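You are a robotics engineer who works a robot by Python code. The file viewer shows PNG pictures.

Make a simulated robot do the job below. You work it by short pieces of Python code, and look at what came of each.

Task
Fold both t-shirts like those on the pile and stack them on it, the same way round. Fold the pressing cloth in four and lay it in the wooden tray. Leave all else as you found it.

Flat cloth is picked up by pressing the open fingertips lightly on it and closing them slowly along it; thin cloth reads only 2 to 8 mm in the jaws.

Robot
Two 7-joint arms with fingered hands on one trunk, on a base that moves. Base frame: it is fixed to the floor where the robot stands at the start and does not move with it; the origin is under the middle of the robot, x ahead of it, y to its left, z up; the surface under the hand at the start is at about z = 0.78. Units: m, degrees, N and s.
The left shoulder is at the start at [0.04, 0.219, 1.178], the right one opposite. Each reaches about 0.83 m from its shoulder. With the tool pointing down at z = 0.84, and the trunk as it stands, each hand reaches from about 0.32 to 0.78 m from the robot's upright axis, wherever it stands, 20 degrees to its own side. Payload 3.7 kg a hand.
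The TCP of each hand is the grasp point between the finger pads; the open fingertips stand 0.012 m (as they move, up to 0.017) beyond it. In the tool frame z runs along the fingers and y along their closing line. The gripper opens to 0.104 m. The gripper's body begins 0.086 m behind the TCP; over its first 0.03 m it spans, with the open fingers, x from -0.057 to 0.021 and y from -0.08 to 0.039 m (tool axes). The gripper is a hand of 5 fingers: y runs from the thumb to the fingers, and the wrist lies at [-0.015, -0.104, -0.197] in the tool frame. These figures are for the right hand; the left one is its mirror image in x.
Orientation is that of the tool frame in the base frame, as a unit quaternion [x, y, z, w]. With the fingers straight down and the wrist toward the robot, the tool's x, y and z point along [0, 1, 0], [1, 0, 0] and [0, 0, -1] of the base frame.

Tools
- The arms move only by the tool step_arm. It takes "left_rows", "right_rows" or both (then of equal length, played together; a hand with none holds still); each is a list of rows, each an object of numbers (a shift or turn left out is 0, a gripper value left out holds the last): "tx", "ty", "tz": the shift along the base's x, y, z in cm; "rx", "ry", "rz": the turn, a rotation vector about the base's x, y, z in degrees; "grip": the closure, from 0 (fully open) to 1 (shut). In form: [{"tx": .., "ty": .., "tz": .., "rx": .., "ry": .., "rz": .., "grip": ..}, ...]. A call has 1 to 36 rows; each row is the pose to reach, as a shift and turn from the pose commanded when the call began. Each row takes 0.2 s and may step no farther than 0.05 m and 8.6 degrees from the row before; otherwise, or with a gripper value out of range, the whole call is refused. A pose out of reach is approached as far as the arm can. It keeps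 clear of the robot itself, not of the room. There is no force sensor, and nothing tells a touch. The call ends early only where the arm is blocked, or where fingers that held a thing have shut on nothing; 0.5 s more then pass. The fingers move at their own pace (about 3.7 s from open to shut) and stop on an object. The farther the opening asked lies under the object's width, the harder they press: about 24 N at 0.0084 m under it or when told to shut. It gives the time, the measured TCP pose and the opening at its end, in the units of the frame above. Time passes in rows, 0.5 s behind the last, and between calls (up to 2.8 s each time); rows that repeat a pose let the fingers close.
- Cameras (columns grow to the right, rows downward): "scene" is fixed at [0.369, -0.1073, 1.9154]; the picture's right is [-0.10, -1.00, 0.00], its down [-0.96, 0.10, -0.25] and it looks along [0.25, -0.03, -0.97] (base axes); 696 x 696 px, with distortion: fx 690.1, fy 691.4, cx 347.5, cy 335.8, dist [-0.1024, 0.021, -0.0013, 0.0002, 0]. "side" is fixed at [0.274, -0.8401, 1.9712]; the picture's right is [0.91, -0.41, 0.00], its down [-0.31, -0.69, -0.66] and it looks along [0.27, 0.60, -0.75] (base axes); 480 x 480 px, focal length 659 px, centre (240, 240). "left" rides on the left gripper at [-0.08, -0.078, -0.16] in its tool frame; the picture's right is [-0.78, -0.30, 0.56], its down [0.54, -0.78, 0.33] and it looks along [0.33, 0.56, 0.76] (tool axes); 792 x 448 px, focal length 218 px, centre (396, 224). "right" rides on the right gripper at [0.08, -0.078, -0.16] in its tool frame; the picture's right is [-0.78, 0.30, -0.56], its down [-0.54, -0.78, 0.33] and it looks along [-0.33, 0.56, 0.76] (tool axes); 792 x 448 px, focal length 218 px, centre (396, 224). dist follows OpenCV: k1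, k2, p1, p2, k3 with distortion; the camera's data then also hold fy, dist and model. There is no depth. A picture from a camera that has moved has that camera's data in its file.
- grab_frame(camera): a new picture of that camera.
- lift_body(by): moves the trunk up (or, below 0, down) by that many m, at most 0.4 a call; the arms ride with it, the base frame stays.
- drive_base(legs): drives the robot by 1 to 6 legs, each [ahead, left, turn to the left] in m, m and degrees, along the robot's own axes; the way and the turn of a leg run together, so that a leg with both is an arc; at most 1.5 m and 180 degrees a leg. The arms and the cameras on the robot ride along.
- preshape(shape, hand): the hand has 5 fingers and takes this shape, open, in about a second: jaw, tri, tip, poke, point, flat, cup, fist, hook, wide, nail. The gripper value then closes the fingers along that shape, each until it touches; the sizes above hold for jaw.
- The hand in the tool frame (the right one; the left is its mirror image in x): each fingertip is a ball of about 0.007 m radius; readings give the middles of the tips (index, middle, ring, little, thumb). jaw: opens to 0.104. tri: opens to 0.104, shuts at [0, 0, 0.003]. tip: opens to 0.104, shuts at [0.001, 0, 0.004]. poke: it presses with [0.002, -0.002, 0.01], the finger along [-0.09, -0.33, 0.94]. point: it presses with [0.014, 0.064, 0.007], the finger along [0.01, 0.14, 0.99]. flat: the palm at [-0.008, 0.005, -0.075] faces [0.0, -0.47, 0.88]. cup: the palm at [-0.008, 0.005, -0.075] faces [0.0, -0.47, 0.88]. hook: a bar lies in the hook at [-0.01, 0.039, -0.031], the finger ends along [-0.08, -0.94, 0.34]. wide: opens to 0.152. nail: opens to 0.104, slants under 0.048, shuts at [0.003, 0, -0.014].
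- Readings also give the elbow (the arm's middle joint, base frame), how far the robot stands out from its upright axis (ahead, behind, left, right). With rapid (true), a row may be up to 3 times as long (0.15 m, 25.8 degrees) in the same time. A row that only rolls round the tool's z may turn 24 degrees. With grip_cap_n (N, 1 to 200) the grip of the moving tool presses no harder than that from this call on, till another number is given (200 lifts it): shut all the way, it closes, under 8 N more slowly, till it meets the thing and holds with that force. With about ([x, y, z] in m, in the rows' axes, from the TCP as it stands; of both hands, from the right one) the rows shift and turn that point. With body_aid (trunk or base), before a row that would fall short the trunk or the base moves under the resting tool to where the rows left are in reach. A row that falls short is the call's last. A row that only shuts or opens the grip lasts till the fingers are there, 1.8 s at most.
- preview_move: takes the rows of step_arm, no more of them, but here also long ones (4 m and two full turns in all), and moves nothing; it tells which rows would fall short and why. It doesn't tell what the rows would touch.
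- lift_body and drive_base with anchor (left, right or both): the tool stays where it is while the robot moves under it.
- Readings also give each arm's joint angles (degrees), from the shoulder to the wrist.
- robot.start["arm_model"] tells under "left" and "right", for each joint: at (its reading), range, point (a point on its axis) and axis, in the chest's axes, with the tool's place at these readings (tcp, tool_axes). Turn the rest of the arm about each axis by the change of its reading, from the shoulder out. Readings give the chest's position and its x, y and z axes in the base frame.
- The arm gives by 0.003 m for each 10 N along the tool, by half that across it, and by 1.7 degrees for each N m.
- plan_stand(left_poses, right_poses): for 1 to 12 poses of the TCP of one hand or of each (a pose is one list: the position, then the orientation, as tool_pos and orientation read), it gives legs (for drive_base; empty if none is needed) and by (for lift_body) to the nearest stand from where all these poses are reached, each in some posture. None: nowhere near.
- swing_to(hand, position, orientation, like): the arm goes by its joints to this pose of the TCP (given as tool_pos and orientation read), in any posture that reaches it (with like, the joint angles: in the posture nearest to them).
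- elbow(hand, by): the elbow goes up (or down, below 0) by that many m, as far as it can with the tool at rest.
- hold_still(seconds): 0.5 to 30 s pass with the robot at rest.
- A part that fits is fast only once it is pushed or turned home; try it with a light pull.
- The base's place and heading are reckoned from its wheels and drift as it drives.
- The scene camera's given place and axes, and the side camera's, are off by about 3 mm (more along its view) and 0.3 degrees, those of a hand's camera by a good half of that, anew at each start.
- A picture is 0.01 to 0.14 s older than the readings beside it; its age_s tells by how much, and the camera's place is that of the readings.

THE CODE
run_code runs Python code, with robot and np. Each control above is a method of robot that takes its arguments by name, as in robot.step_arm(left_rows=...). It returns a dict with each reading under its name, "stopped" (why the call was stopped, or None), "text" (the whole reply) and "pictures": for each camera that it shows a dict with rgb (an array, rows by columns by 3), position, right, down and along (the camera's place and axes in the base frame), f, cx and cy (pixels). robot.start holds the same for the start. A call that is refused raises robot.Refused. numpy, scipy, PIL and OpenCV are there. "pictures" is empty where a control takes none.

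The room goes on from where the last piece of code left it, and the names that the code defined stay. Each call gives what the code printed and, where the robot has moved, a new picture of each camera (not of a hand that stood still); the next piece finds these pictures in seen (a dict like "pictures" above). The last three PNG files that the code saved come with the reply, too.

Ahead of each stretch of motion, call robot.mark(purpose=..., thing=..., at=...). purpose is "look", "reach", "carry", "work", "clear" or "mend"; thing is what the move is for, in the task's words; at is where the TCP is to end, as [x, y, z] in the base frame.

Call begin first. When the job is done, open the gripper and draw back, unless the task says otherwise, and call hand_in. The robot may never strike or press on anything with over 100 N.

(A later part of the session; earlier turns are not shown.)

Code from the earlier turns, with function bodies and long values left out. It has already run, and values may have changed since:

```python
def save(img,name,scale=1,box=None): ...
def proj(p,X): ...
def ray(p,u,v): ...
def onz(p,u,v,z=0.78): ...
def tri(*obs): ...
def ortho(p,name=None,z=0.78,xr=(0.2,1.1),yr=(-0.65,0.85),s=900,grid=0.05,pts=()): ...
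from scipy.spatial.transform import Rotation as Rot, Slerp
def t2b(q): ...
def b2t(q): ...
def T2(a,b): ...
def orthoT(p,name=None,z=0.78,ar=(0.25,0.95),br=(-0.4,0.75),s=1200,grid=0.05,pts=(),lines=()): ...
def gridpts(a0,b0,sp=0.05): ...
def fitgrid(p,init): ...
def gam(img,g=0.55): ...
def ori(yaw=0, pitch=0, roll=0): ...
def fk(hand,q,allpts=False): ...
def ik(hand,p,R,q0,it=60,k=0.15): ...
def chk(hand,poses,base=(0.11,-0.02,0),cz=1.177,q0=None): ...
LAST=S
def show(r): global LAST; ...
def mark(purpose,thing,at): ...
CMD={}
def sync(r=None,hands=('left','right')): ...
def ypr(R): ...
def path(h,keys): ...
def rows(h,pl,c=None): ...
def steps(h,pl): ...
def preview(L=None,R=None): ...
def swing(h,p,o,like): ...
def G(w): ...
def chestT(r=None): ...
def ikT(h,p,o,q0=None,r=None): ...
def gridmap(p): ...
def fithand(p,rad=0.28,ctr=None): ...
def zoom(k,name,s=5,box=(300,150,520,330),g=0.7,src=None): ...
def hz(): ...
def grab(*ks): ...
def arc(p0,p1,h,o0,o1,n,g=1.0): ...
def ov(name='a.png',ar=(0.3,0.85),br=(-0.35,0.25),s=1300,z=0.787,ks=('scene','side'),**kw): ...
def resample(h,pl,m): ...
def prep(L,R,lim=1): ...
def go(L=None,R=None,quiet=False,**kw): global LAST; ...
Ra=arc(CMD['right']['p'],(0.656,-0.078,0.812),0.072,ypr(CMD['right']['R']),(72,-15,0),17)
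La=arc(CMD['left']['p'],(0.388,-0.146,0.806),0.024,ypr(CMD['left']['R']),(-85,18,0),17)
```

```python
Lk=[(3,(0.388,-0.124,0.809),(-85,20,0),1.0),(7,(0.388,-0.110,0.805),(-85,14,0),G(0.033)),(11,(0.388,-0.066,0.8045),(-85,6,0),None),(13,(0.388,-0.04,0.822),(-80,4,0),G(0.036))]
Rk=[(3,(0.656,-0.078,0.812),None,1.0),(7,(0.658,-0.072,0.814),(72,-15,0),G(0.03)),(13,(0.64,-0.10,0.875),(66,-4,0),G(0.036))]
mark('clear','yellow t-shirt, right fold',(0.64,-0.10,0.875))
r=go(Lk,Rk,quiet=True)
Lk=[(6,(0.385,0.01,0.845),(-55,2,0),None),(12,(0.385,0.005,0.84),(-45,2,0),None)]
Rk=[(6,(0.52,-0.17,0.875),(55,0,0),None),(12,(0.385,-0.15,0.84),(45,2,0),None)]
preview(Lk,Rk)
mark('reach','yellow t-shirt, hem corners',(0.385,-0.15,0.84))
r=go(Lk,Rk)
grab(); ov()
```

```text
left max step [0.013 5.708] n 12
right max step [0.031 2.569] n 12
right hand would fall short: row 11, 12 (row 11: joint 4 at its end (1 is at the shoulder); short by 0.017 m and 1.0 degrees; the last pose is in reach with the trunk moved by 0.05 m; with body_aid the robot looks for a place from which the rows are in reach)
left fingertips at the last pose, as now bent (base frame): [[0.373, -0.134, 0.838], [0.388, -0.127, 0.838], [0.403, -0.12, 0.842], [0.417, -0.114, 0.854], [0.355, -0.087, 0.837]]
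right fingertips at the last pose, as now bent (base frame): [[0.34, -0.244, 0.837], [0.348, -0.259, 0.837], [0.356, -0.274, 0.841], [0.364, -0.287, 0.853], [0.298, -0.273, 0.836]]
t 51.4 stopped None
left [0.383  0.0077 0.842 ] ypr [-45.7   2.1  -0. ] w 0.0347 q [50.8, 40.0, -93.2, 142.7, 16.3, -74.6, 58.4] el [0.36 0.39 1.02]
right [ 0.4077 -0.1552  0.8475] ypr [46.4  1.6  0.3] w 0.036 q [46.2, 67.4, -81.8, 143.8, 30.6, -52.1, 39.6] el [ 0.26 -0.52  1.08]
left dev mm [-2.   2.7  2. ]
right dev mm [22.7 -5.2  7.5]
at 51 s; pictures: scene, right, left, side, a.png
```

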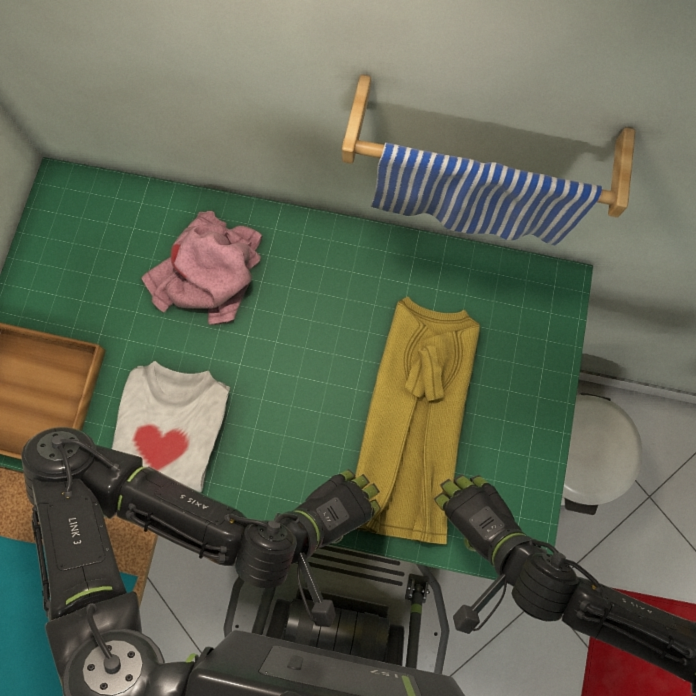

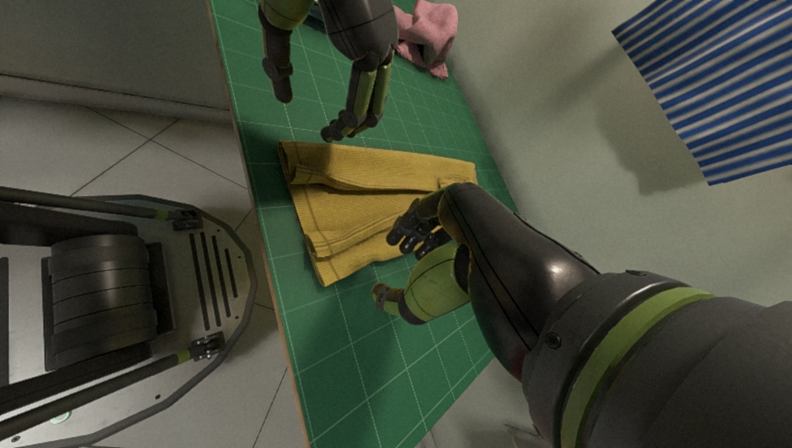

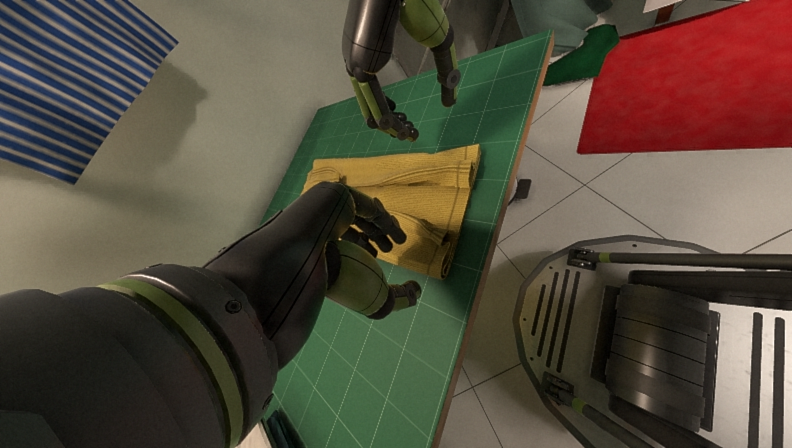

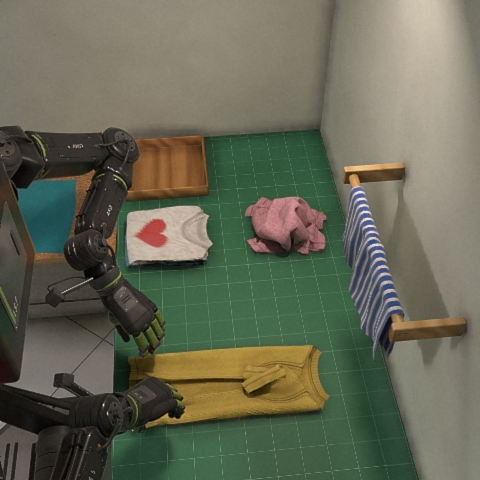

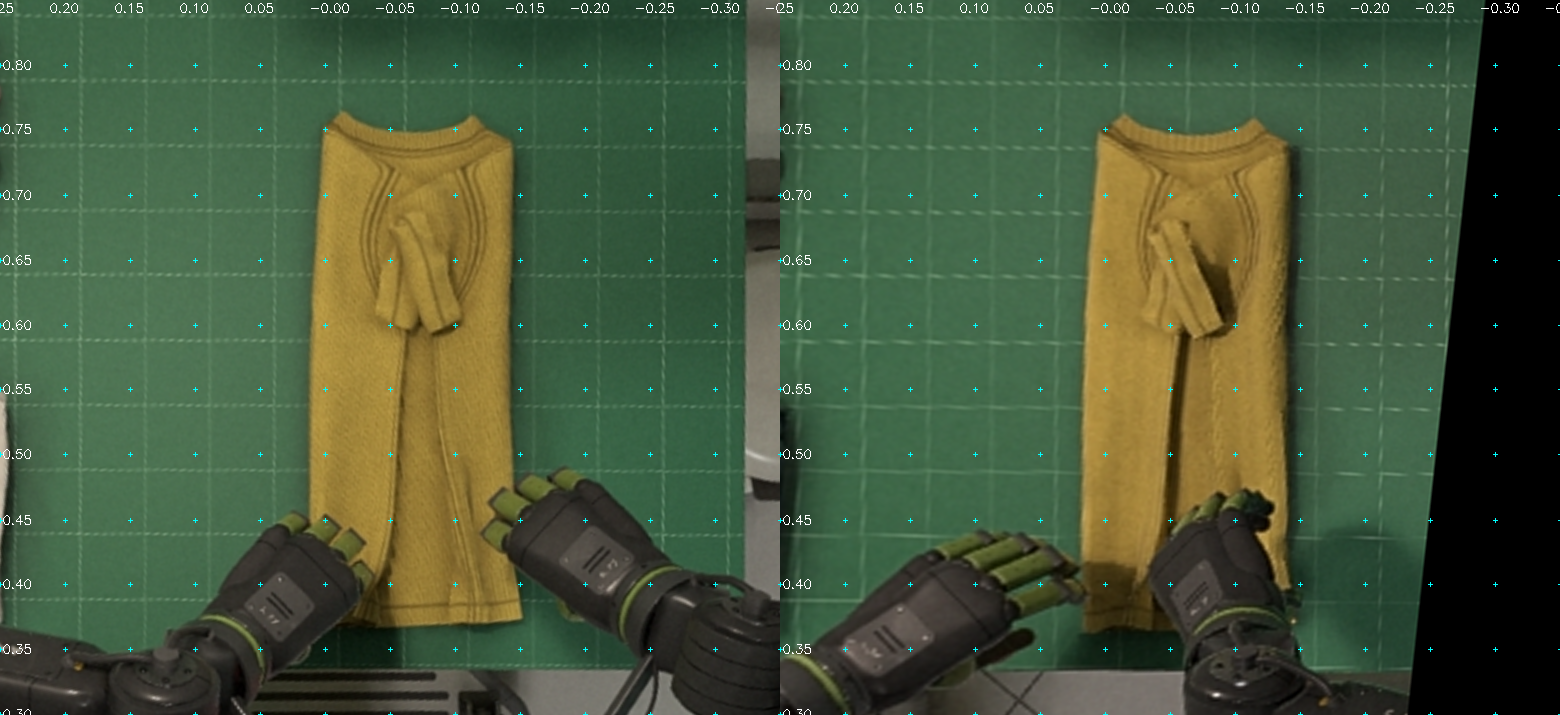

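```python
print(LAST['text'][:400])
sync(hands=['right'])
def go(L=None,R=None,quiet=False,check=True,**kw):
    global LAST
    pls,n=prep(L,R,3 if kw.get('rapid') else 1)
    if check:
        idx=np.unique(np.round(np.linspace(0,n-1,min(n,36))).astype(int))
        t=robot.preview_move(**{h+'_rows':rows(h,[pls[h][i] for i in idx]) for h in pls})['text']
        if 'every row is in reach' not in t: print(t); raise RuntimeError('not moved: preview falls short')
    for i in range(0,n,36):
        r=robot.step_arm(**{h+'_rows':rows(h,pls[h][i:i+36]) for h in pls},**kw); LAST=r
        for h in pls:
            p,Rm,g=pls[h][i:i+36][-1]; CMD[h]=dict(p=np.array(p),R=Rm,g=g)
        dv=max(np.linalg.norm(b2t(r[h+'_tool_pos'])-CMD[h]['p']) for h in pls)
        if r['stopped'] or dv>0.012:
            print('STOPPED',r['stopped'],dv,r['text'][:300]); show(r); sync(r,list(pls)); raise RuntimeError('stopped')
    if not quiet:
        show(r)
        for h in pls: print(h,'dev mm',((b2t(r[h+'_tool_pos'])-CMD[h]['p'])*1000).round(1))
    return r
ov('a.png',ar=(0.32,0.5),br=(-0.2,0.06),s=3000,ks=('left','right'),grid=0.02)
zoom('right','b.png',7,(260,125,440,300))
for k in ('left','right'): print(k,fithand(seen[k],ctr=CMD[k]['p'][:2]))
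```

```text
t: 51.4
left_tool_pos: [0.3672, -0.1091, 0.842]
left_orientation: [0.973, 0.23, 0.004, 0.018]
left_width: 0.0347
left_shape: jaw
left_fingertips: [[-0.0071, 0.0237, 0.0044], [0.011, 0.0248, 0.0042], [0.0281, 0.025, -0.0001], [0.0423, 0.0282, -0.0112], [-0.0001, -0.0247, 0.0035]]
left_joint angles: [50.8, 40.0, -93.2, 142.7, 16.3, -74.6, 58.4]
left_elbow: [0.4589, 0.2611, 1.0162]
right_tool_pos: [0
left (array([ 5.000e-04, -3.300e-03, -5.300e-03,  7.789e-01,  1.060e-02,
       -0.000e+00]), -3.16)
right (array([-0.008 , -0.003 , -0.0027,  0.7815, -0.0019,  0.0047]), -3.77)
at 51 s; pictures: a.png, b.png
```

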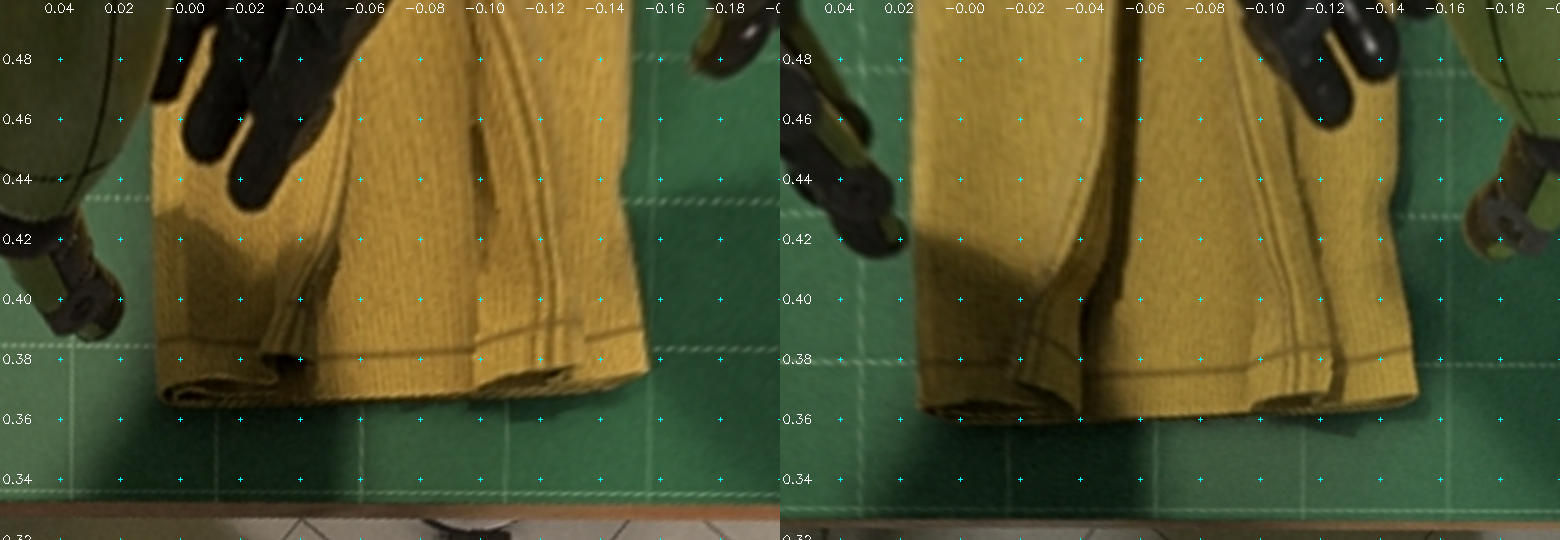

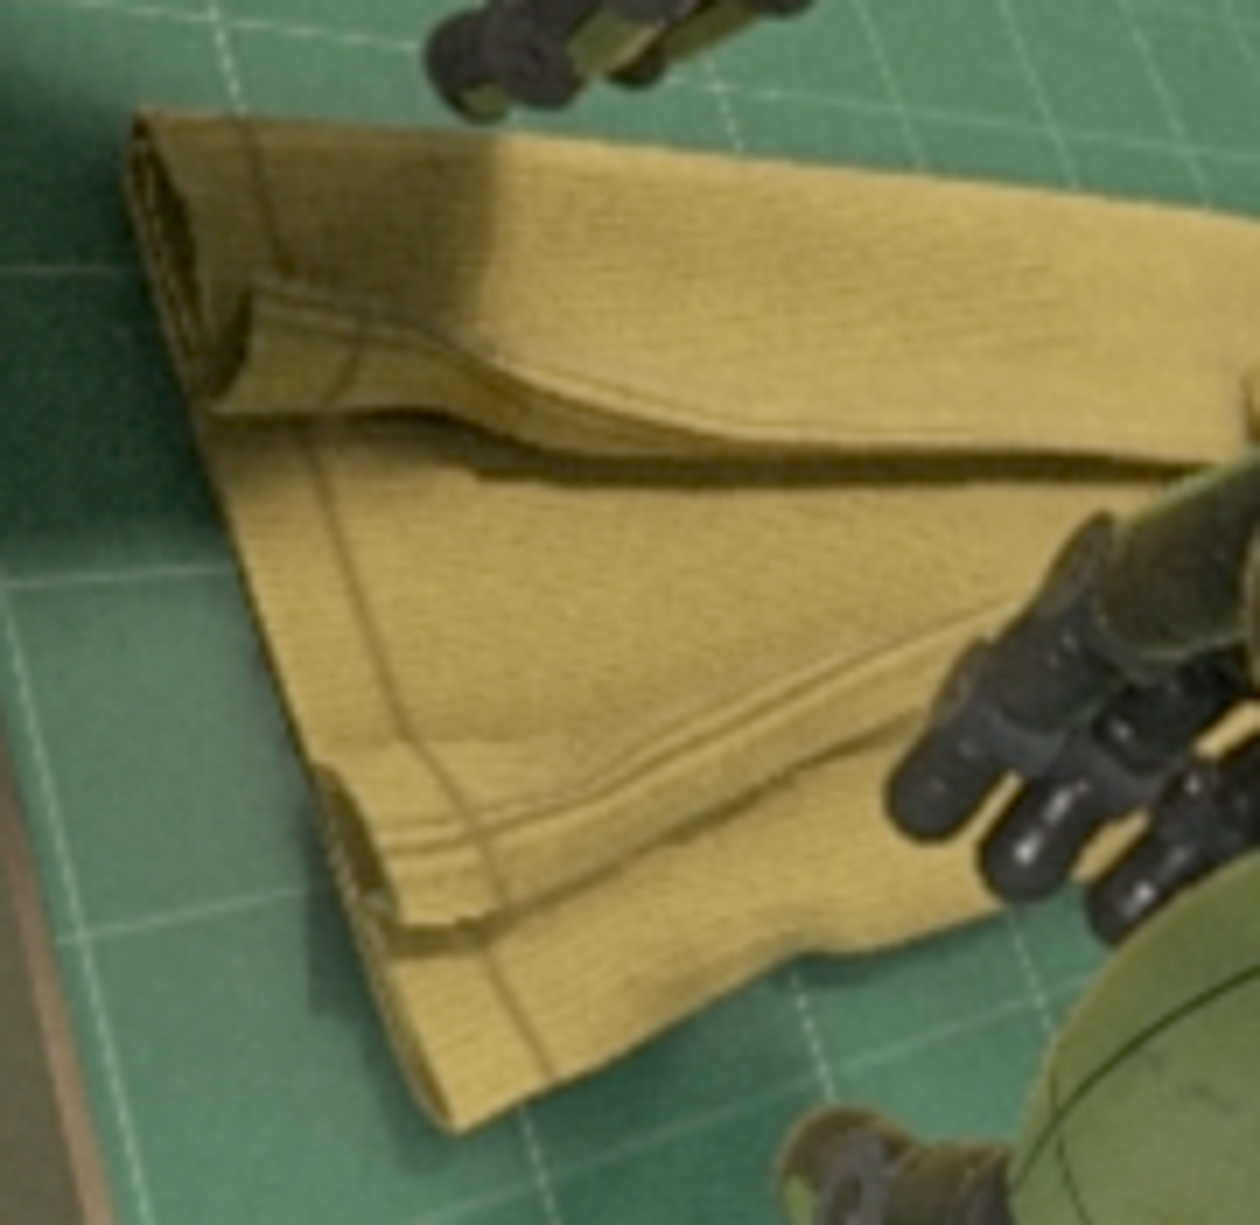

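```python
Lk=[(5,(0.382,-0.013,0.810),(-48,3,0),G(0.027)),(8,(0.382,-0.013,0.797),None,None),(10,(0.382,-0.013,0.7910),None,None),(11,None,None,G(0.027)),(17,(0.383,-0.019,0.7912),None,1.0),(19,None,None,1.0)]
Rk=[(5,(0.385,-0.133,0.810),(48,3,0),G(0.027)),(8,(0.383,-0.132,0.797),None,None),(10,(0.383,-0.132,0.7912),None,None),(11,None,None,G(0.027)),(17,(0.384,-0.126,0.7914),None,1.0),(19,None,None,1.0)]
mark('reach','yellow t-shirt, hem corners',(0.383,-0.019,0.791))
r=go(Lk,Rk)
grab(); hz(); ov()
```

```text
t 56.3 stopped None
left [ 0.3812 -0.0168  0.7956] ypr [-48.5   3.3  -0.1] w 0.0018 q [46.4, 36.3, -97.0, 134.2, 9.2, -67.6, 57.2] el [0.35 0.37 0.99]
right [ 0.3825 -0.1252  0.7943] ypr [48.   3.3  0. ] w 0.0041 q [36.3, 60.3, -86.5, 139.4, 12.3, -50.8, 45.0] el [ 0.26 -0.5   1.04]
left dev mm [-1.8  2.2  4.4]
right dev mm [-1.5  0.8  2.9]
at 57 s; pictures: scene, right, left, side, h.png, a.png
```

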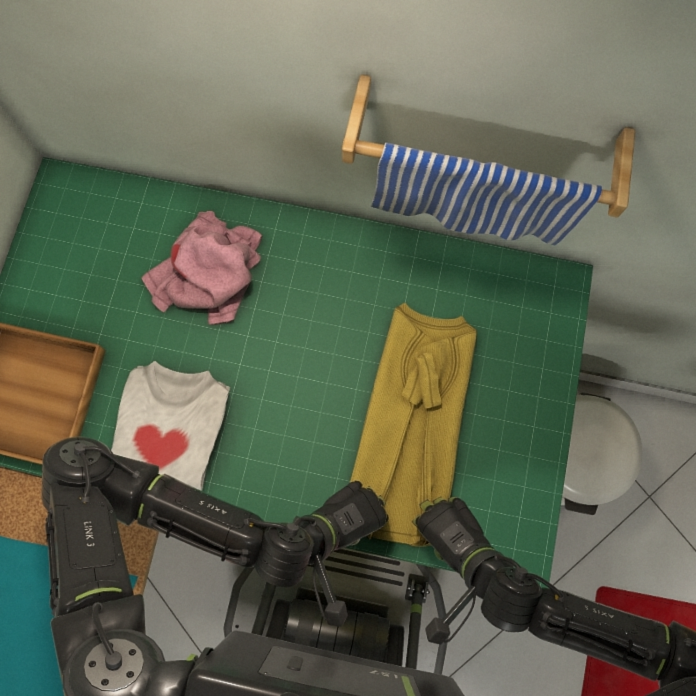

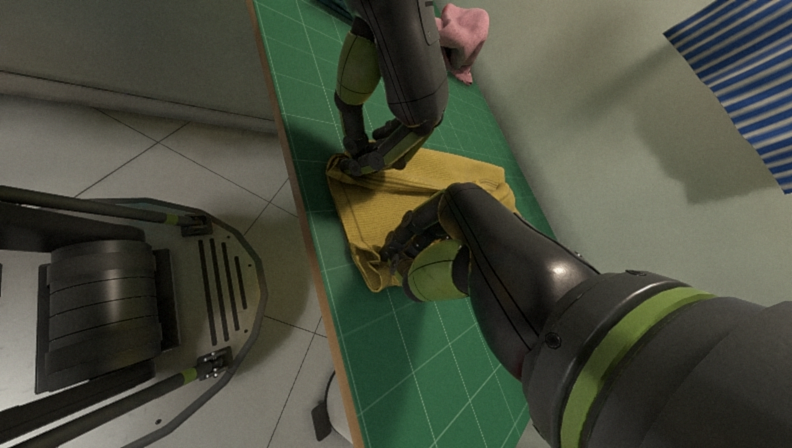

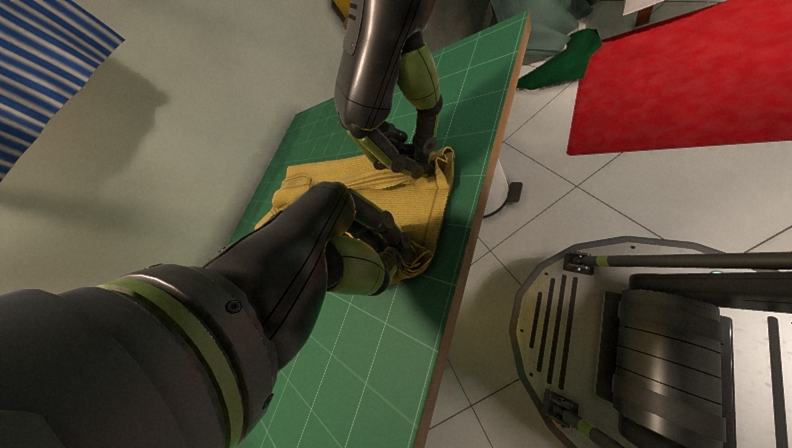

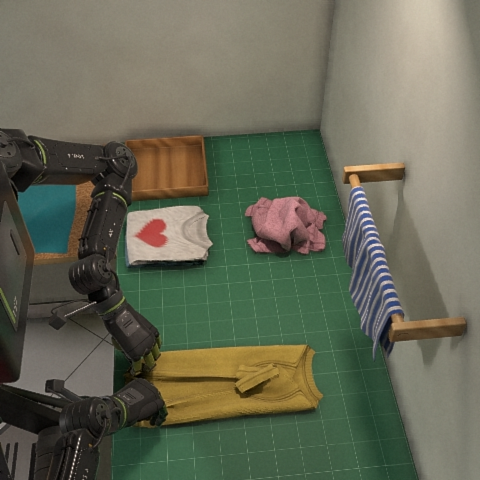

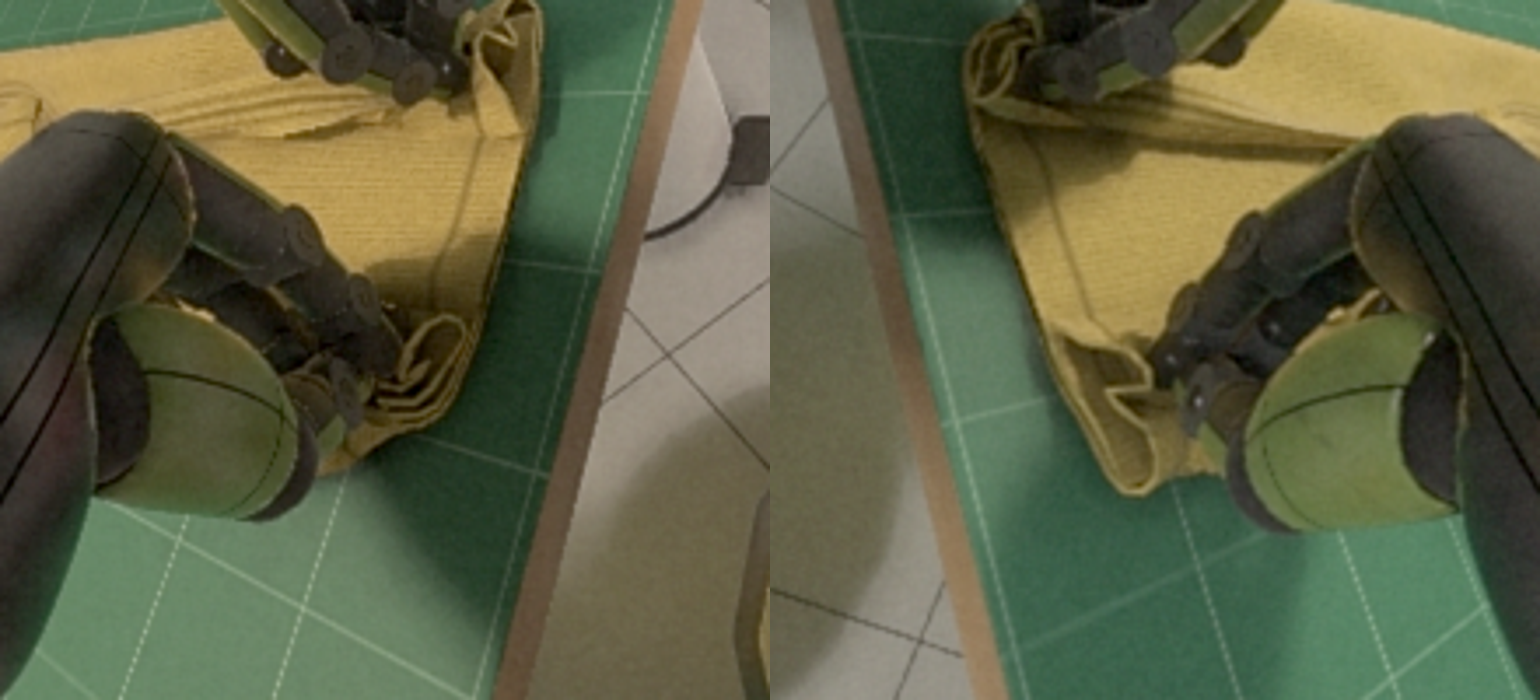

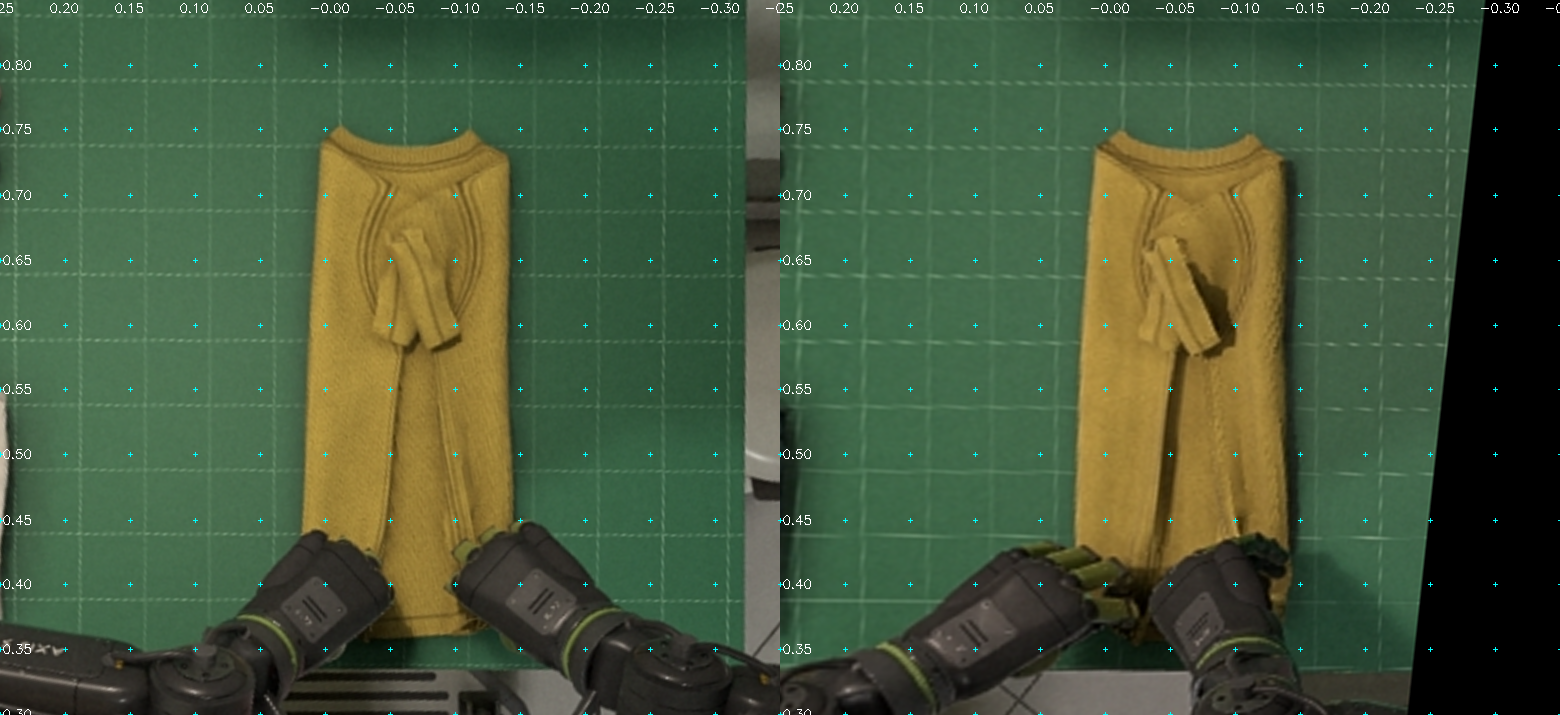

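```python
def Ry(a): return Rot.from_euler('y',a,degrees=True).as_matrix()
def Rx(a): return Rot.from_euler('x',a,degrees=True).as_matrix()
def Rz(a): return Rot.from_euler('z',a,degrees=True).as_matrix()
def arc2(h,p1,ht,R1,n,g=1.0,lead=0.0):
    p0=CMD[h]['p'];p1=np.array(p1,float);out=[]; sl=Slerp([0,1],Rot.from_matrix(np.array([CMD[h]['R'],R1])))
    for i in range(1,n+1):
        s=i/n; s=0.5*(s+s*s*(3-2*s)); th=np.pi*s; u=(1-lead)*(1-np.cos(th))/2+lead*s
        p=p0+(p1-p0)*u; p[2]+=ht*np.sin(th)
        out.append((p,sl(s).as_matrix(),g))
    return out
La=arc2('left',(0.698,-0.022,0.822),0.115,Ry(12)@ori(-48,0,0),24,lead=0.3)
Ra=arc2('right',(0.695,-0.131,0.822),0.115,Ry(12)@ori(48,0,0),24,lead=0.3)
mark('work','yellow t-shirt, fold in half',(0.698,-0.022,0.822))
r=go(La,Ra)
grab(); hz(); ov()
```

```text
STOPPED stopped in row 4 (right hand): the held thing left the tool; the commanded pose is now the measured one 0.303629002172868 t: 58.4
left_tool_pos: [0.3707, -0.1359, 0.8277]
left_orientation: [0.978, 0.207, -0.004, 0.02]
left_width: 0.0
left_shape: jaw
left_fingertips: [[-0.0082, -0.0009, 0.0019], [0.0095, 0.0046, 0.0033], [0.0278, 0.0012, 0.0005], [0.0432, 0.0031, -0.0123], [-0.0002, 0.0109, -0.0047]]
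left_joint angles: 
t 58.4 stopped stopped in row 4 (right hand): the held thing left the tool; the commanded pose is now the measured one
left [ 0.3945 -0.0168  0.8277] ypr [-48.4   2.1  -0.9] w 0.0 q [51.1, 36.2, -93.2, 136.7, 18.2, -70.3, 55.9] el [0.37 0.37 1.01]
right [ 0.397  -0.1263  0.8261] ypr [47.8  2.3  0.6] w 0.0 q [42.5, 61.0, -84.1, 142.1, 22.8, -54.2, 42.5] el [ 0.27 -0.51  1.05]
Traceback (most recent call last):
  File "code29", line 15, in <module>
    r=go(La,Ra)
  File "code27", line 17, in go
    print('STOPPED',r['stopped'],dv,r['text'][:300]); show(r); sync(r,list(pls)); raise RuntimeError('stopped')
                                                                                  ^^^^^^^^^^^^^^^^^^^^^^^^^^^^^
RuntimeError: stopped
at 58 s; pictures: scene, right, left, side
```

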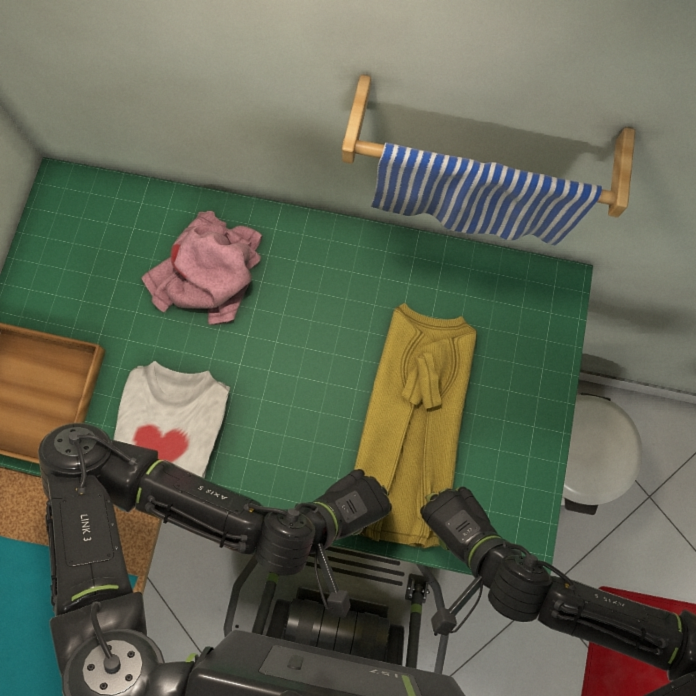

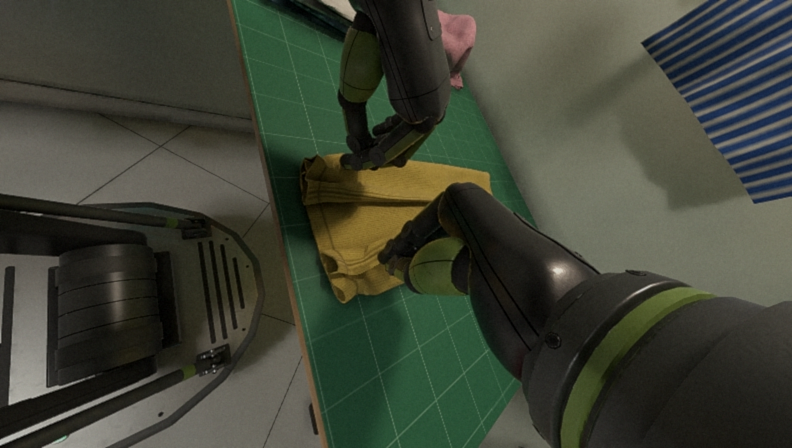

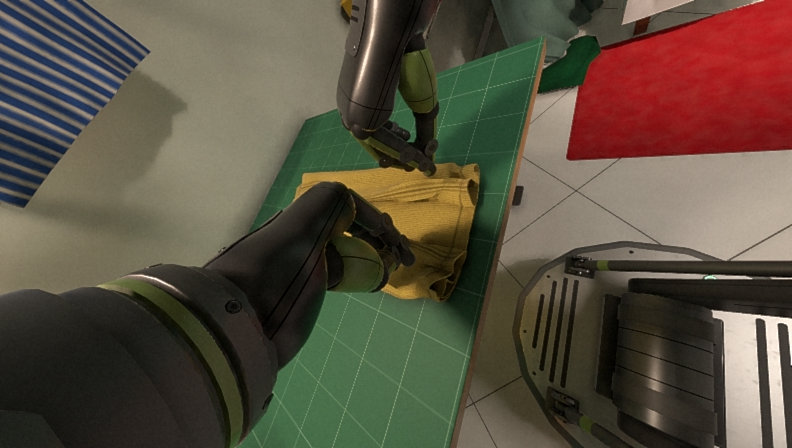

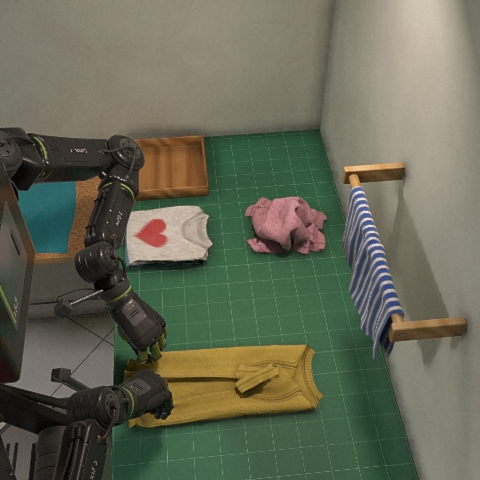

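```python
print(LAST['left_fingertips'],LAST['right_fingertips'])
grab(); hz()
ov('a.png',ar=(0.32,0.5),br=(-0.2,0.06),s=3000,ks=('left','right'),grid=0.02)
```

```text
[[-0.0082, -0.0009, 0.0019], [0.0095, 0.0046, 0.0033], [0.0278, 0.0012, 0.0005], [0.0432, 0.0031, -0.0123], [-0.0002, 0.0109, -0.0047]] [[0.006, 0.0046, 0.0049], [-0.0104, 0.0041, 0.0053], [-0.0275, -0.0003, -0.0004], [-0.0415, 0.0021, -0.0115], [-0.0021, 0.0028, 0.0015]]
at 59 s; pictures: h.png, a.png
```

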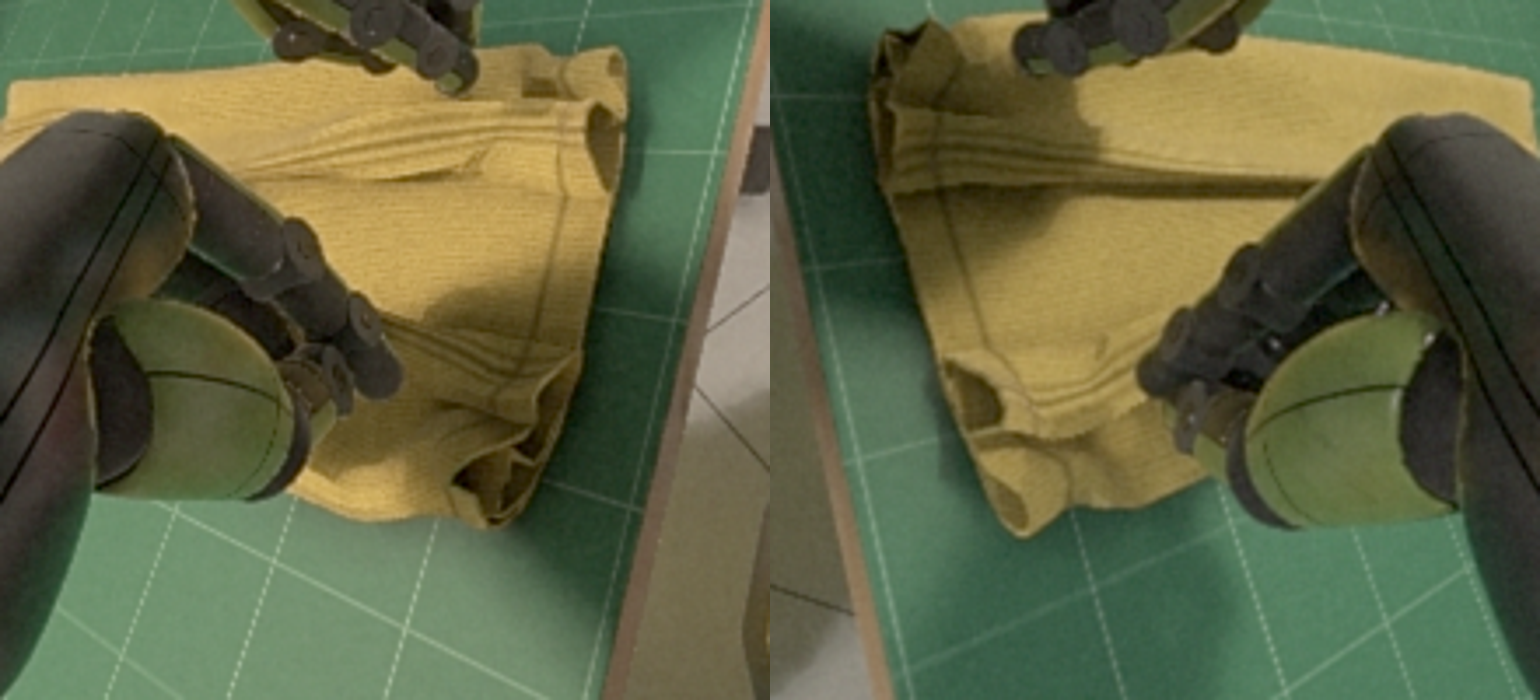

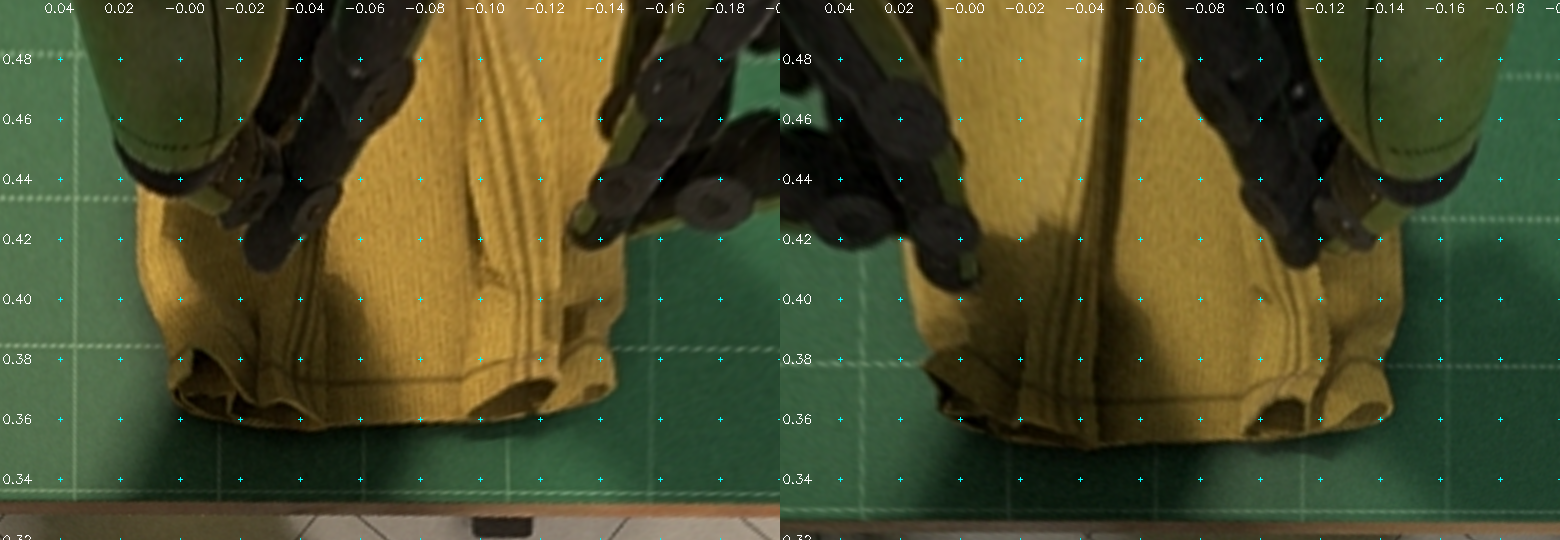

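```python
Lk=[(3,(0.390,-0.012,0.826),(-42,2,-2),None),(9,(0.385,-0.012,0.812),(-36,2,-3),G(0.046)),(12,(0.385,-0.012,0.799),None,None),(14,(0.385,-0.012,0.7925),None,G(0.046))]
Rk=[(3,(0.392,-0.128,0.824),(46,2,2),None),(9,(0.384,-0.125,0.810),(44,2,3),G(0.046)),(12,(0.384,-0.125,0.798),None,None),(14,(0.384,-0.125,0.7918),None,G(0.046))]
print(ori(-36,2,-3)@np.array([0,0,-1]))
mark('mend','yellow t-shirt, hem corners',(0.385,-0.012,0.793))
r=go(Lk,Rk)
grab('left','right'); hz(); print(r['left_fingertips'],r['right_fingertips'])
```

```text
[0.00256671 0.06282597 0.9980212 ]
t 62.6 stopped None
left [ 0.3849 -0.0121  0.7945] ypr [-36.2   2.4  -3. ] w 0.0459 q [41.4, 35.3, -93.5, 134.6, 5.5, -74.9, 66.0] el [0.34 0.37 0.97]
right [ 0.3839 -0.125   0.7947] ypr [44.4  2.4  2.6] w 0.0461 q [35.3, 60.1, -84.5, 139.2, 14.2, -51.8, 47.6] el [ 0.26 -0.5   1.04]
left dev mm [-0.1 -0.1  2. ]
right dev mm [-0.1 -0.   2.9]
[[-0.0062, 0.0289, 0.0044], [0.0108, 0.0302, 0.0027], [0.029, 0.0301, 0.0002], [0.0432, 0.032, -0.012], [0.0005, -0.0313, 0.0033]] [[0.0062, 0.0299, 0.0044], [-0.0109, 0.029, 0.0035], [-0.0276, 0.0299, -0.0001], [-0.0427, 0.0313, -0.0119], [-0.0001, -0.0309, 0.0029]]
at 63 s; pictures: scene, right, left, side, h.png
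```

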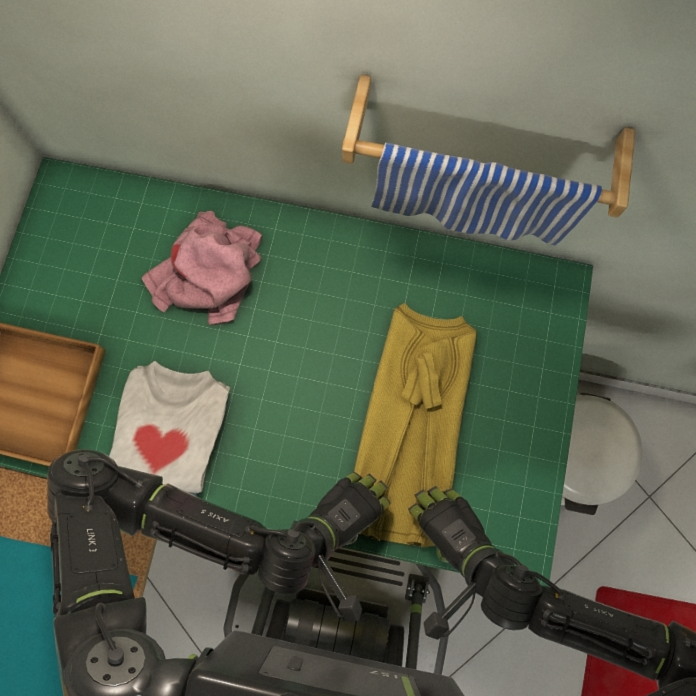

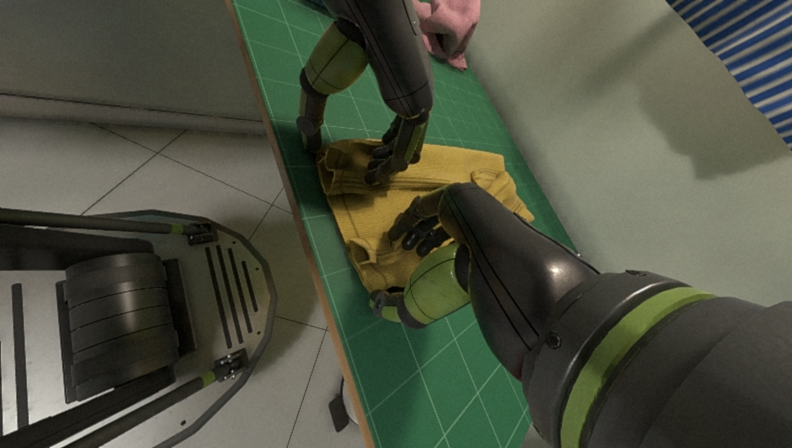

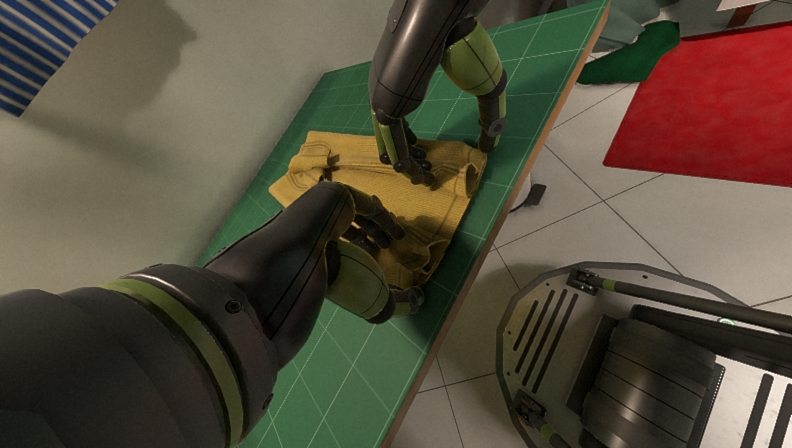

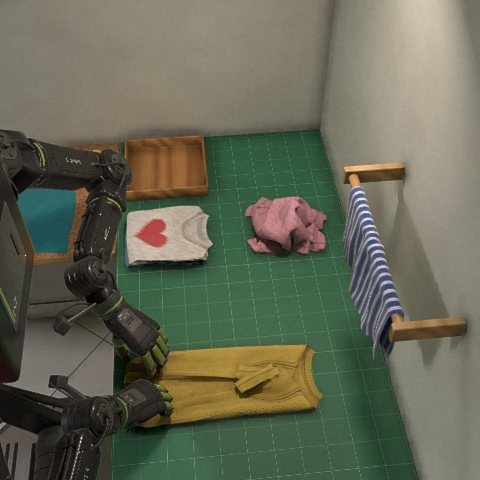

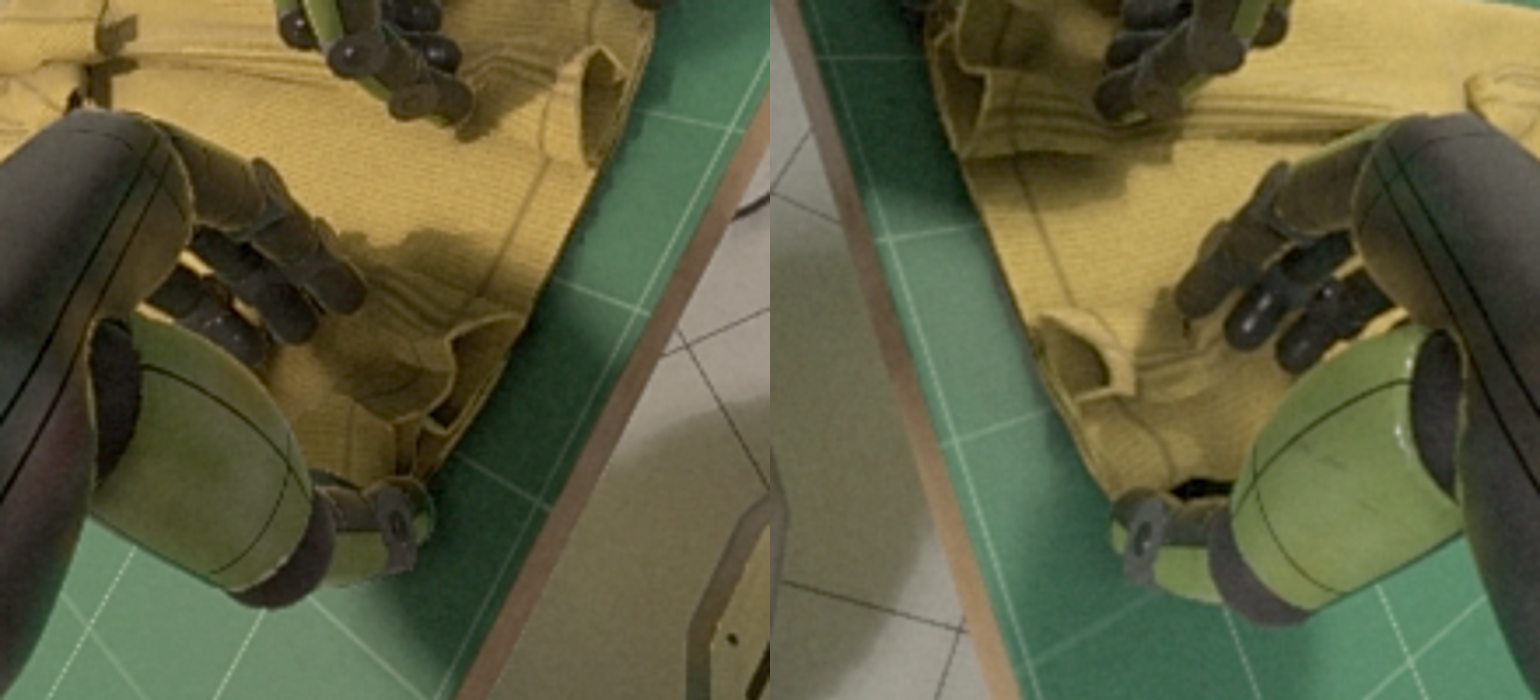

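```python
mark('mend','yellow t-shirt, hem corners',(0.39,-0.016,0.793))
r=go([(10,(0.391,-0.017,0.7922),None,1.0),(13,None,None,1.0)],[(10,(0.390,-0.120,0.7918),None,1.0),(13,None,None,1.0)],grip_cap_n=10)
grab(); hz(); ov(); print(r['left_fingertips'],r['right_fingertips'])
```

```text
t 66.5 stopped None
left [ 0.3906 -0.0174  0.7946] ypr [-36.3   2.4  -3. ] w 0.0126 q [42.8, 34.2, -93.7, 133.5, 6.7, -74.7, 66.4] el [0.34 0.36 0.98]
right [ 0.3901 -0.1186  0.795 ] ypr [44.1  2.5  2.7] w 0.0123 q [35.9, 58.5, -84.0, 138.4, 15.1, -52.6, 47.6] el [ 0.27 -0.5   1.03]
left dev mm [-0.4 -0.4  2.4]
right dev mm [0.1 1.4 3.2]
[[-0.0051, 0.0111, 0.0034], [0.0109, 0.013, 0.0036], [0.0284, 0.0087, 0.0013], [0.0419, 0.0101, -0.0126], [-0.0017, -0.0062, 0.0013]] [[0.0048, 0.0106, 0.0024], [-0.0117, 0.0123, 0.0029], [-0.0286, 0.0091, 0.0014], [-0.0426, 0.0104, -0.0119], [0.0011, -0.0063, 0.0012]]
at 66 s; pictures: scene, right, left, side, h.png, a.png
```

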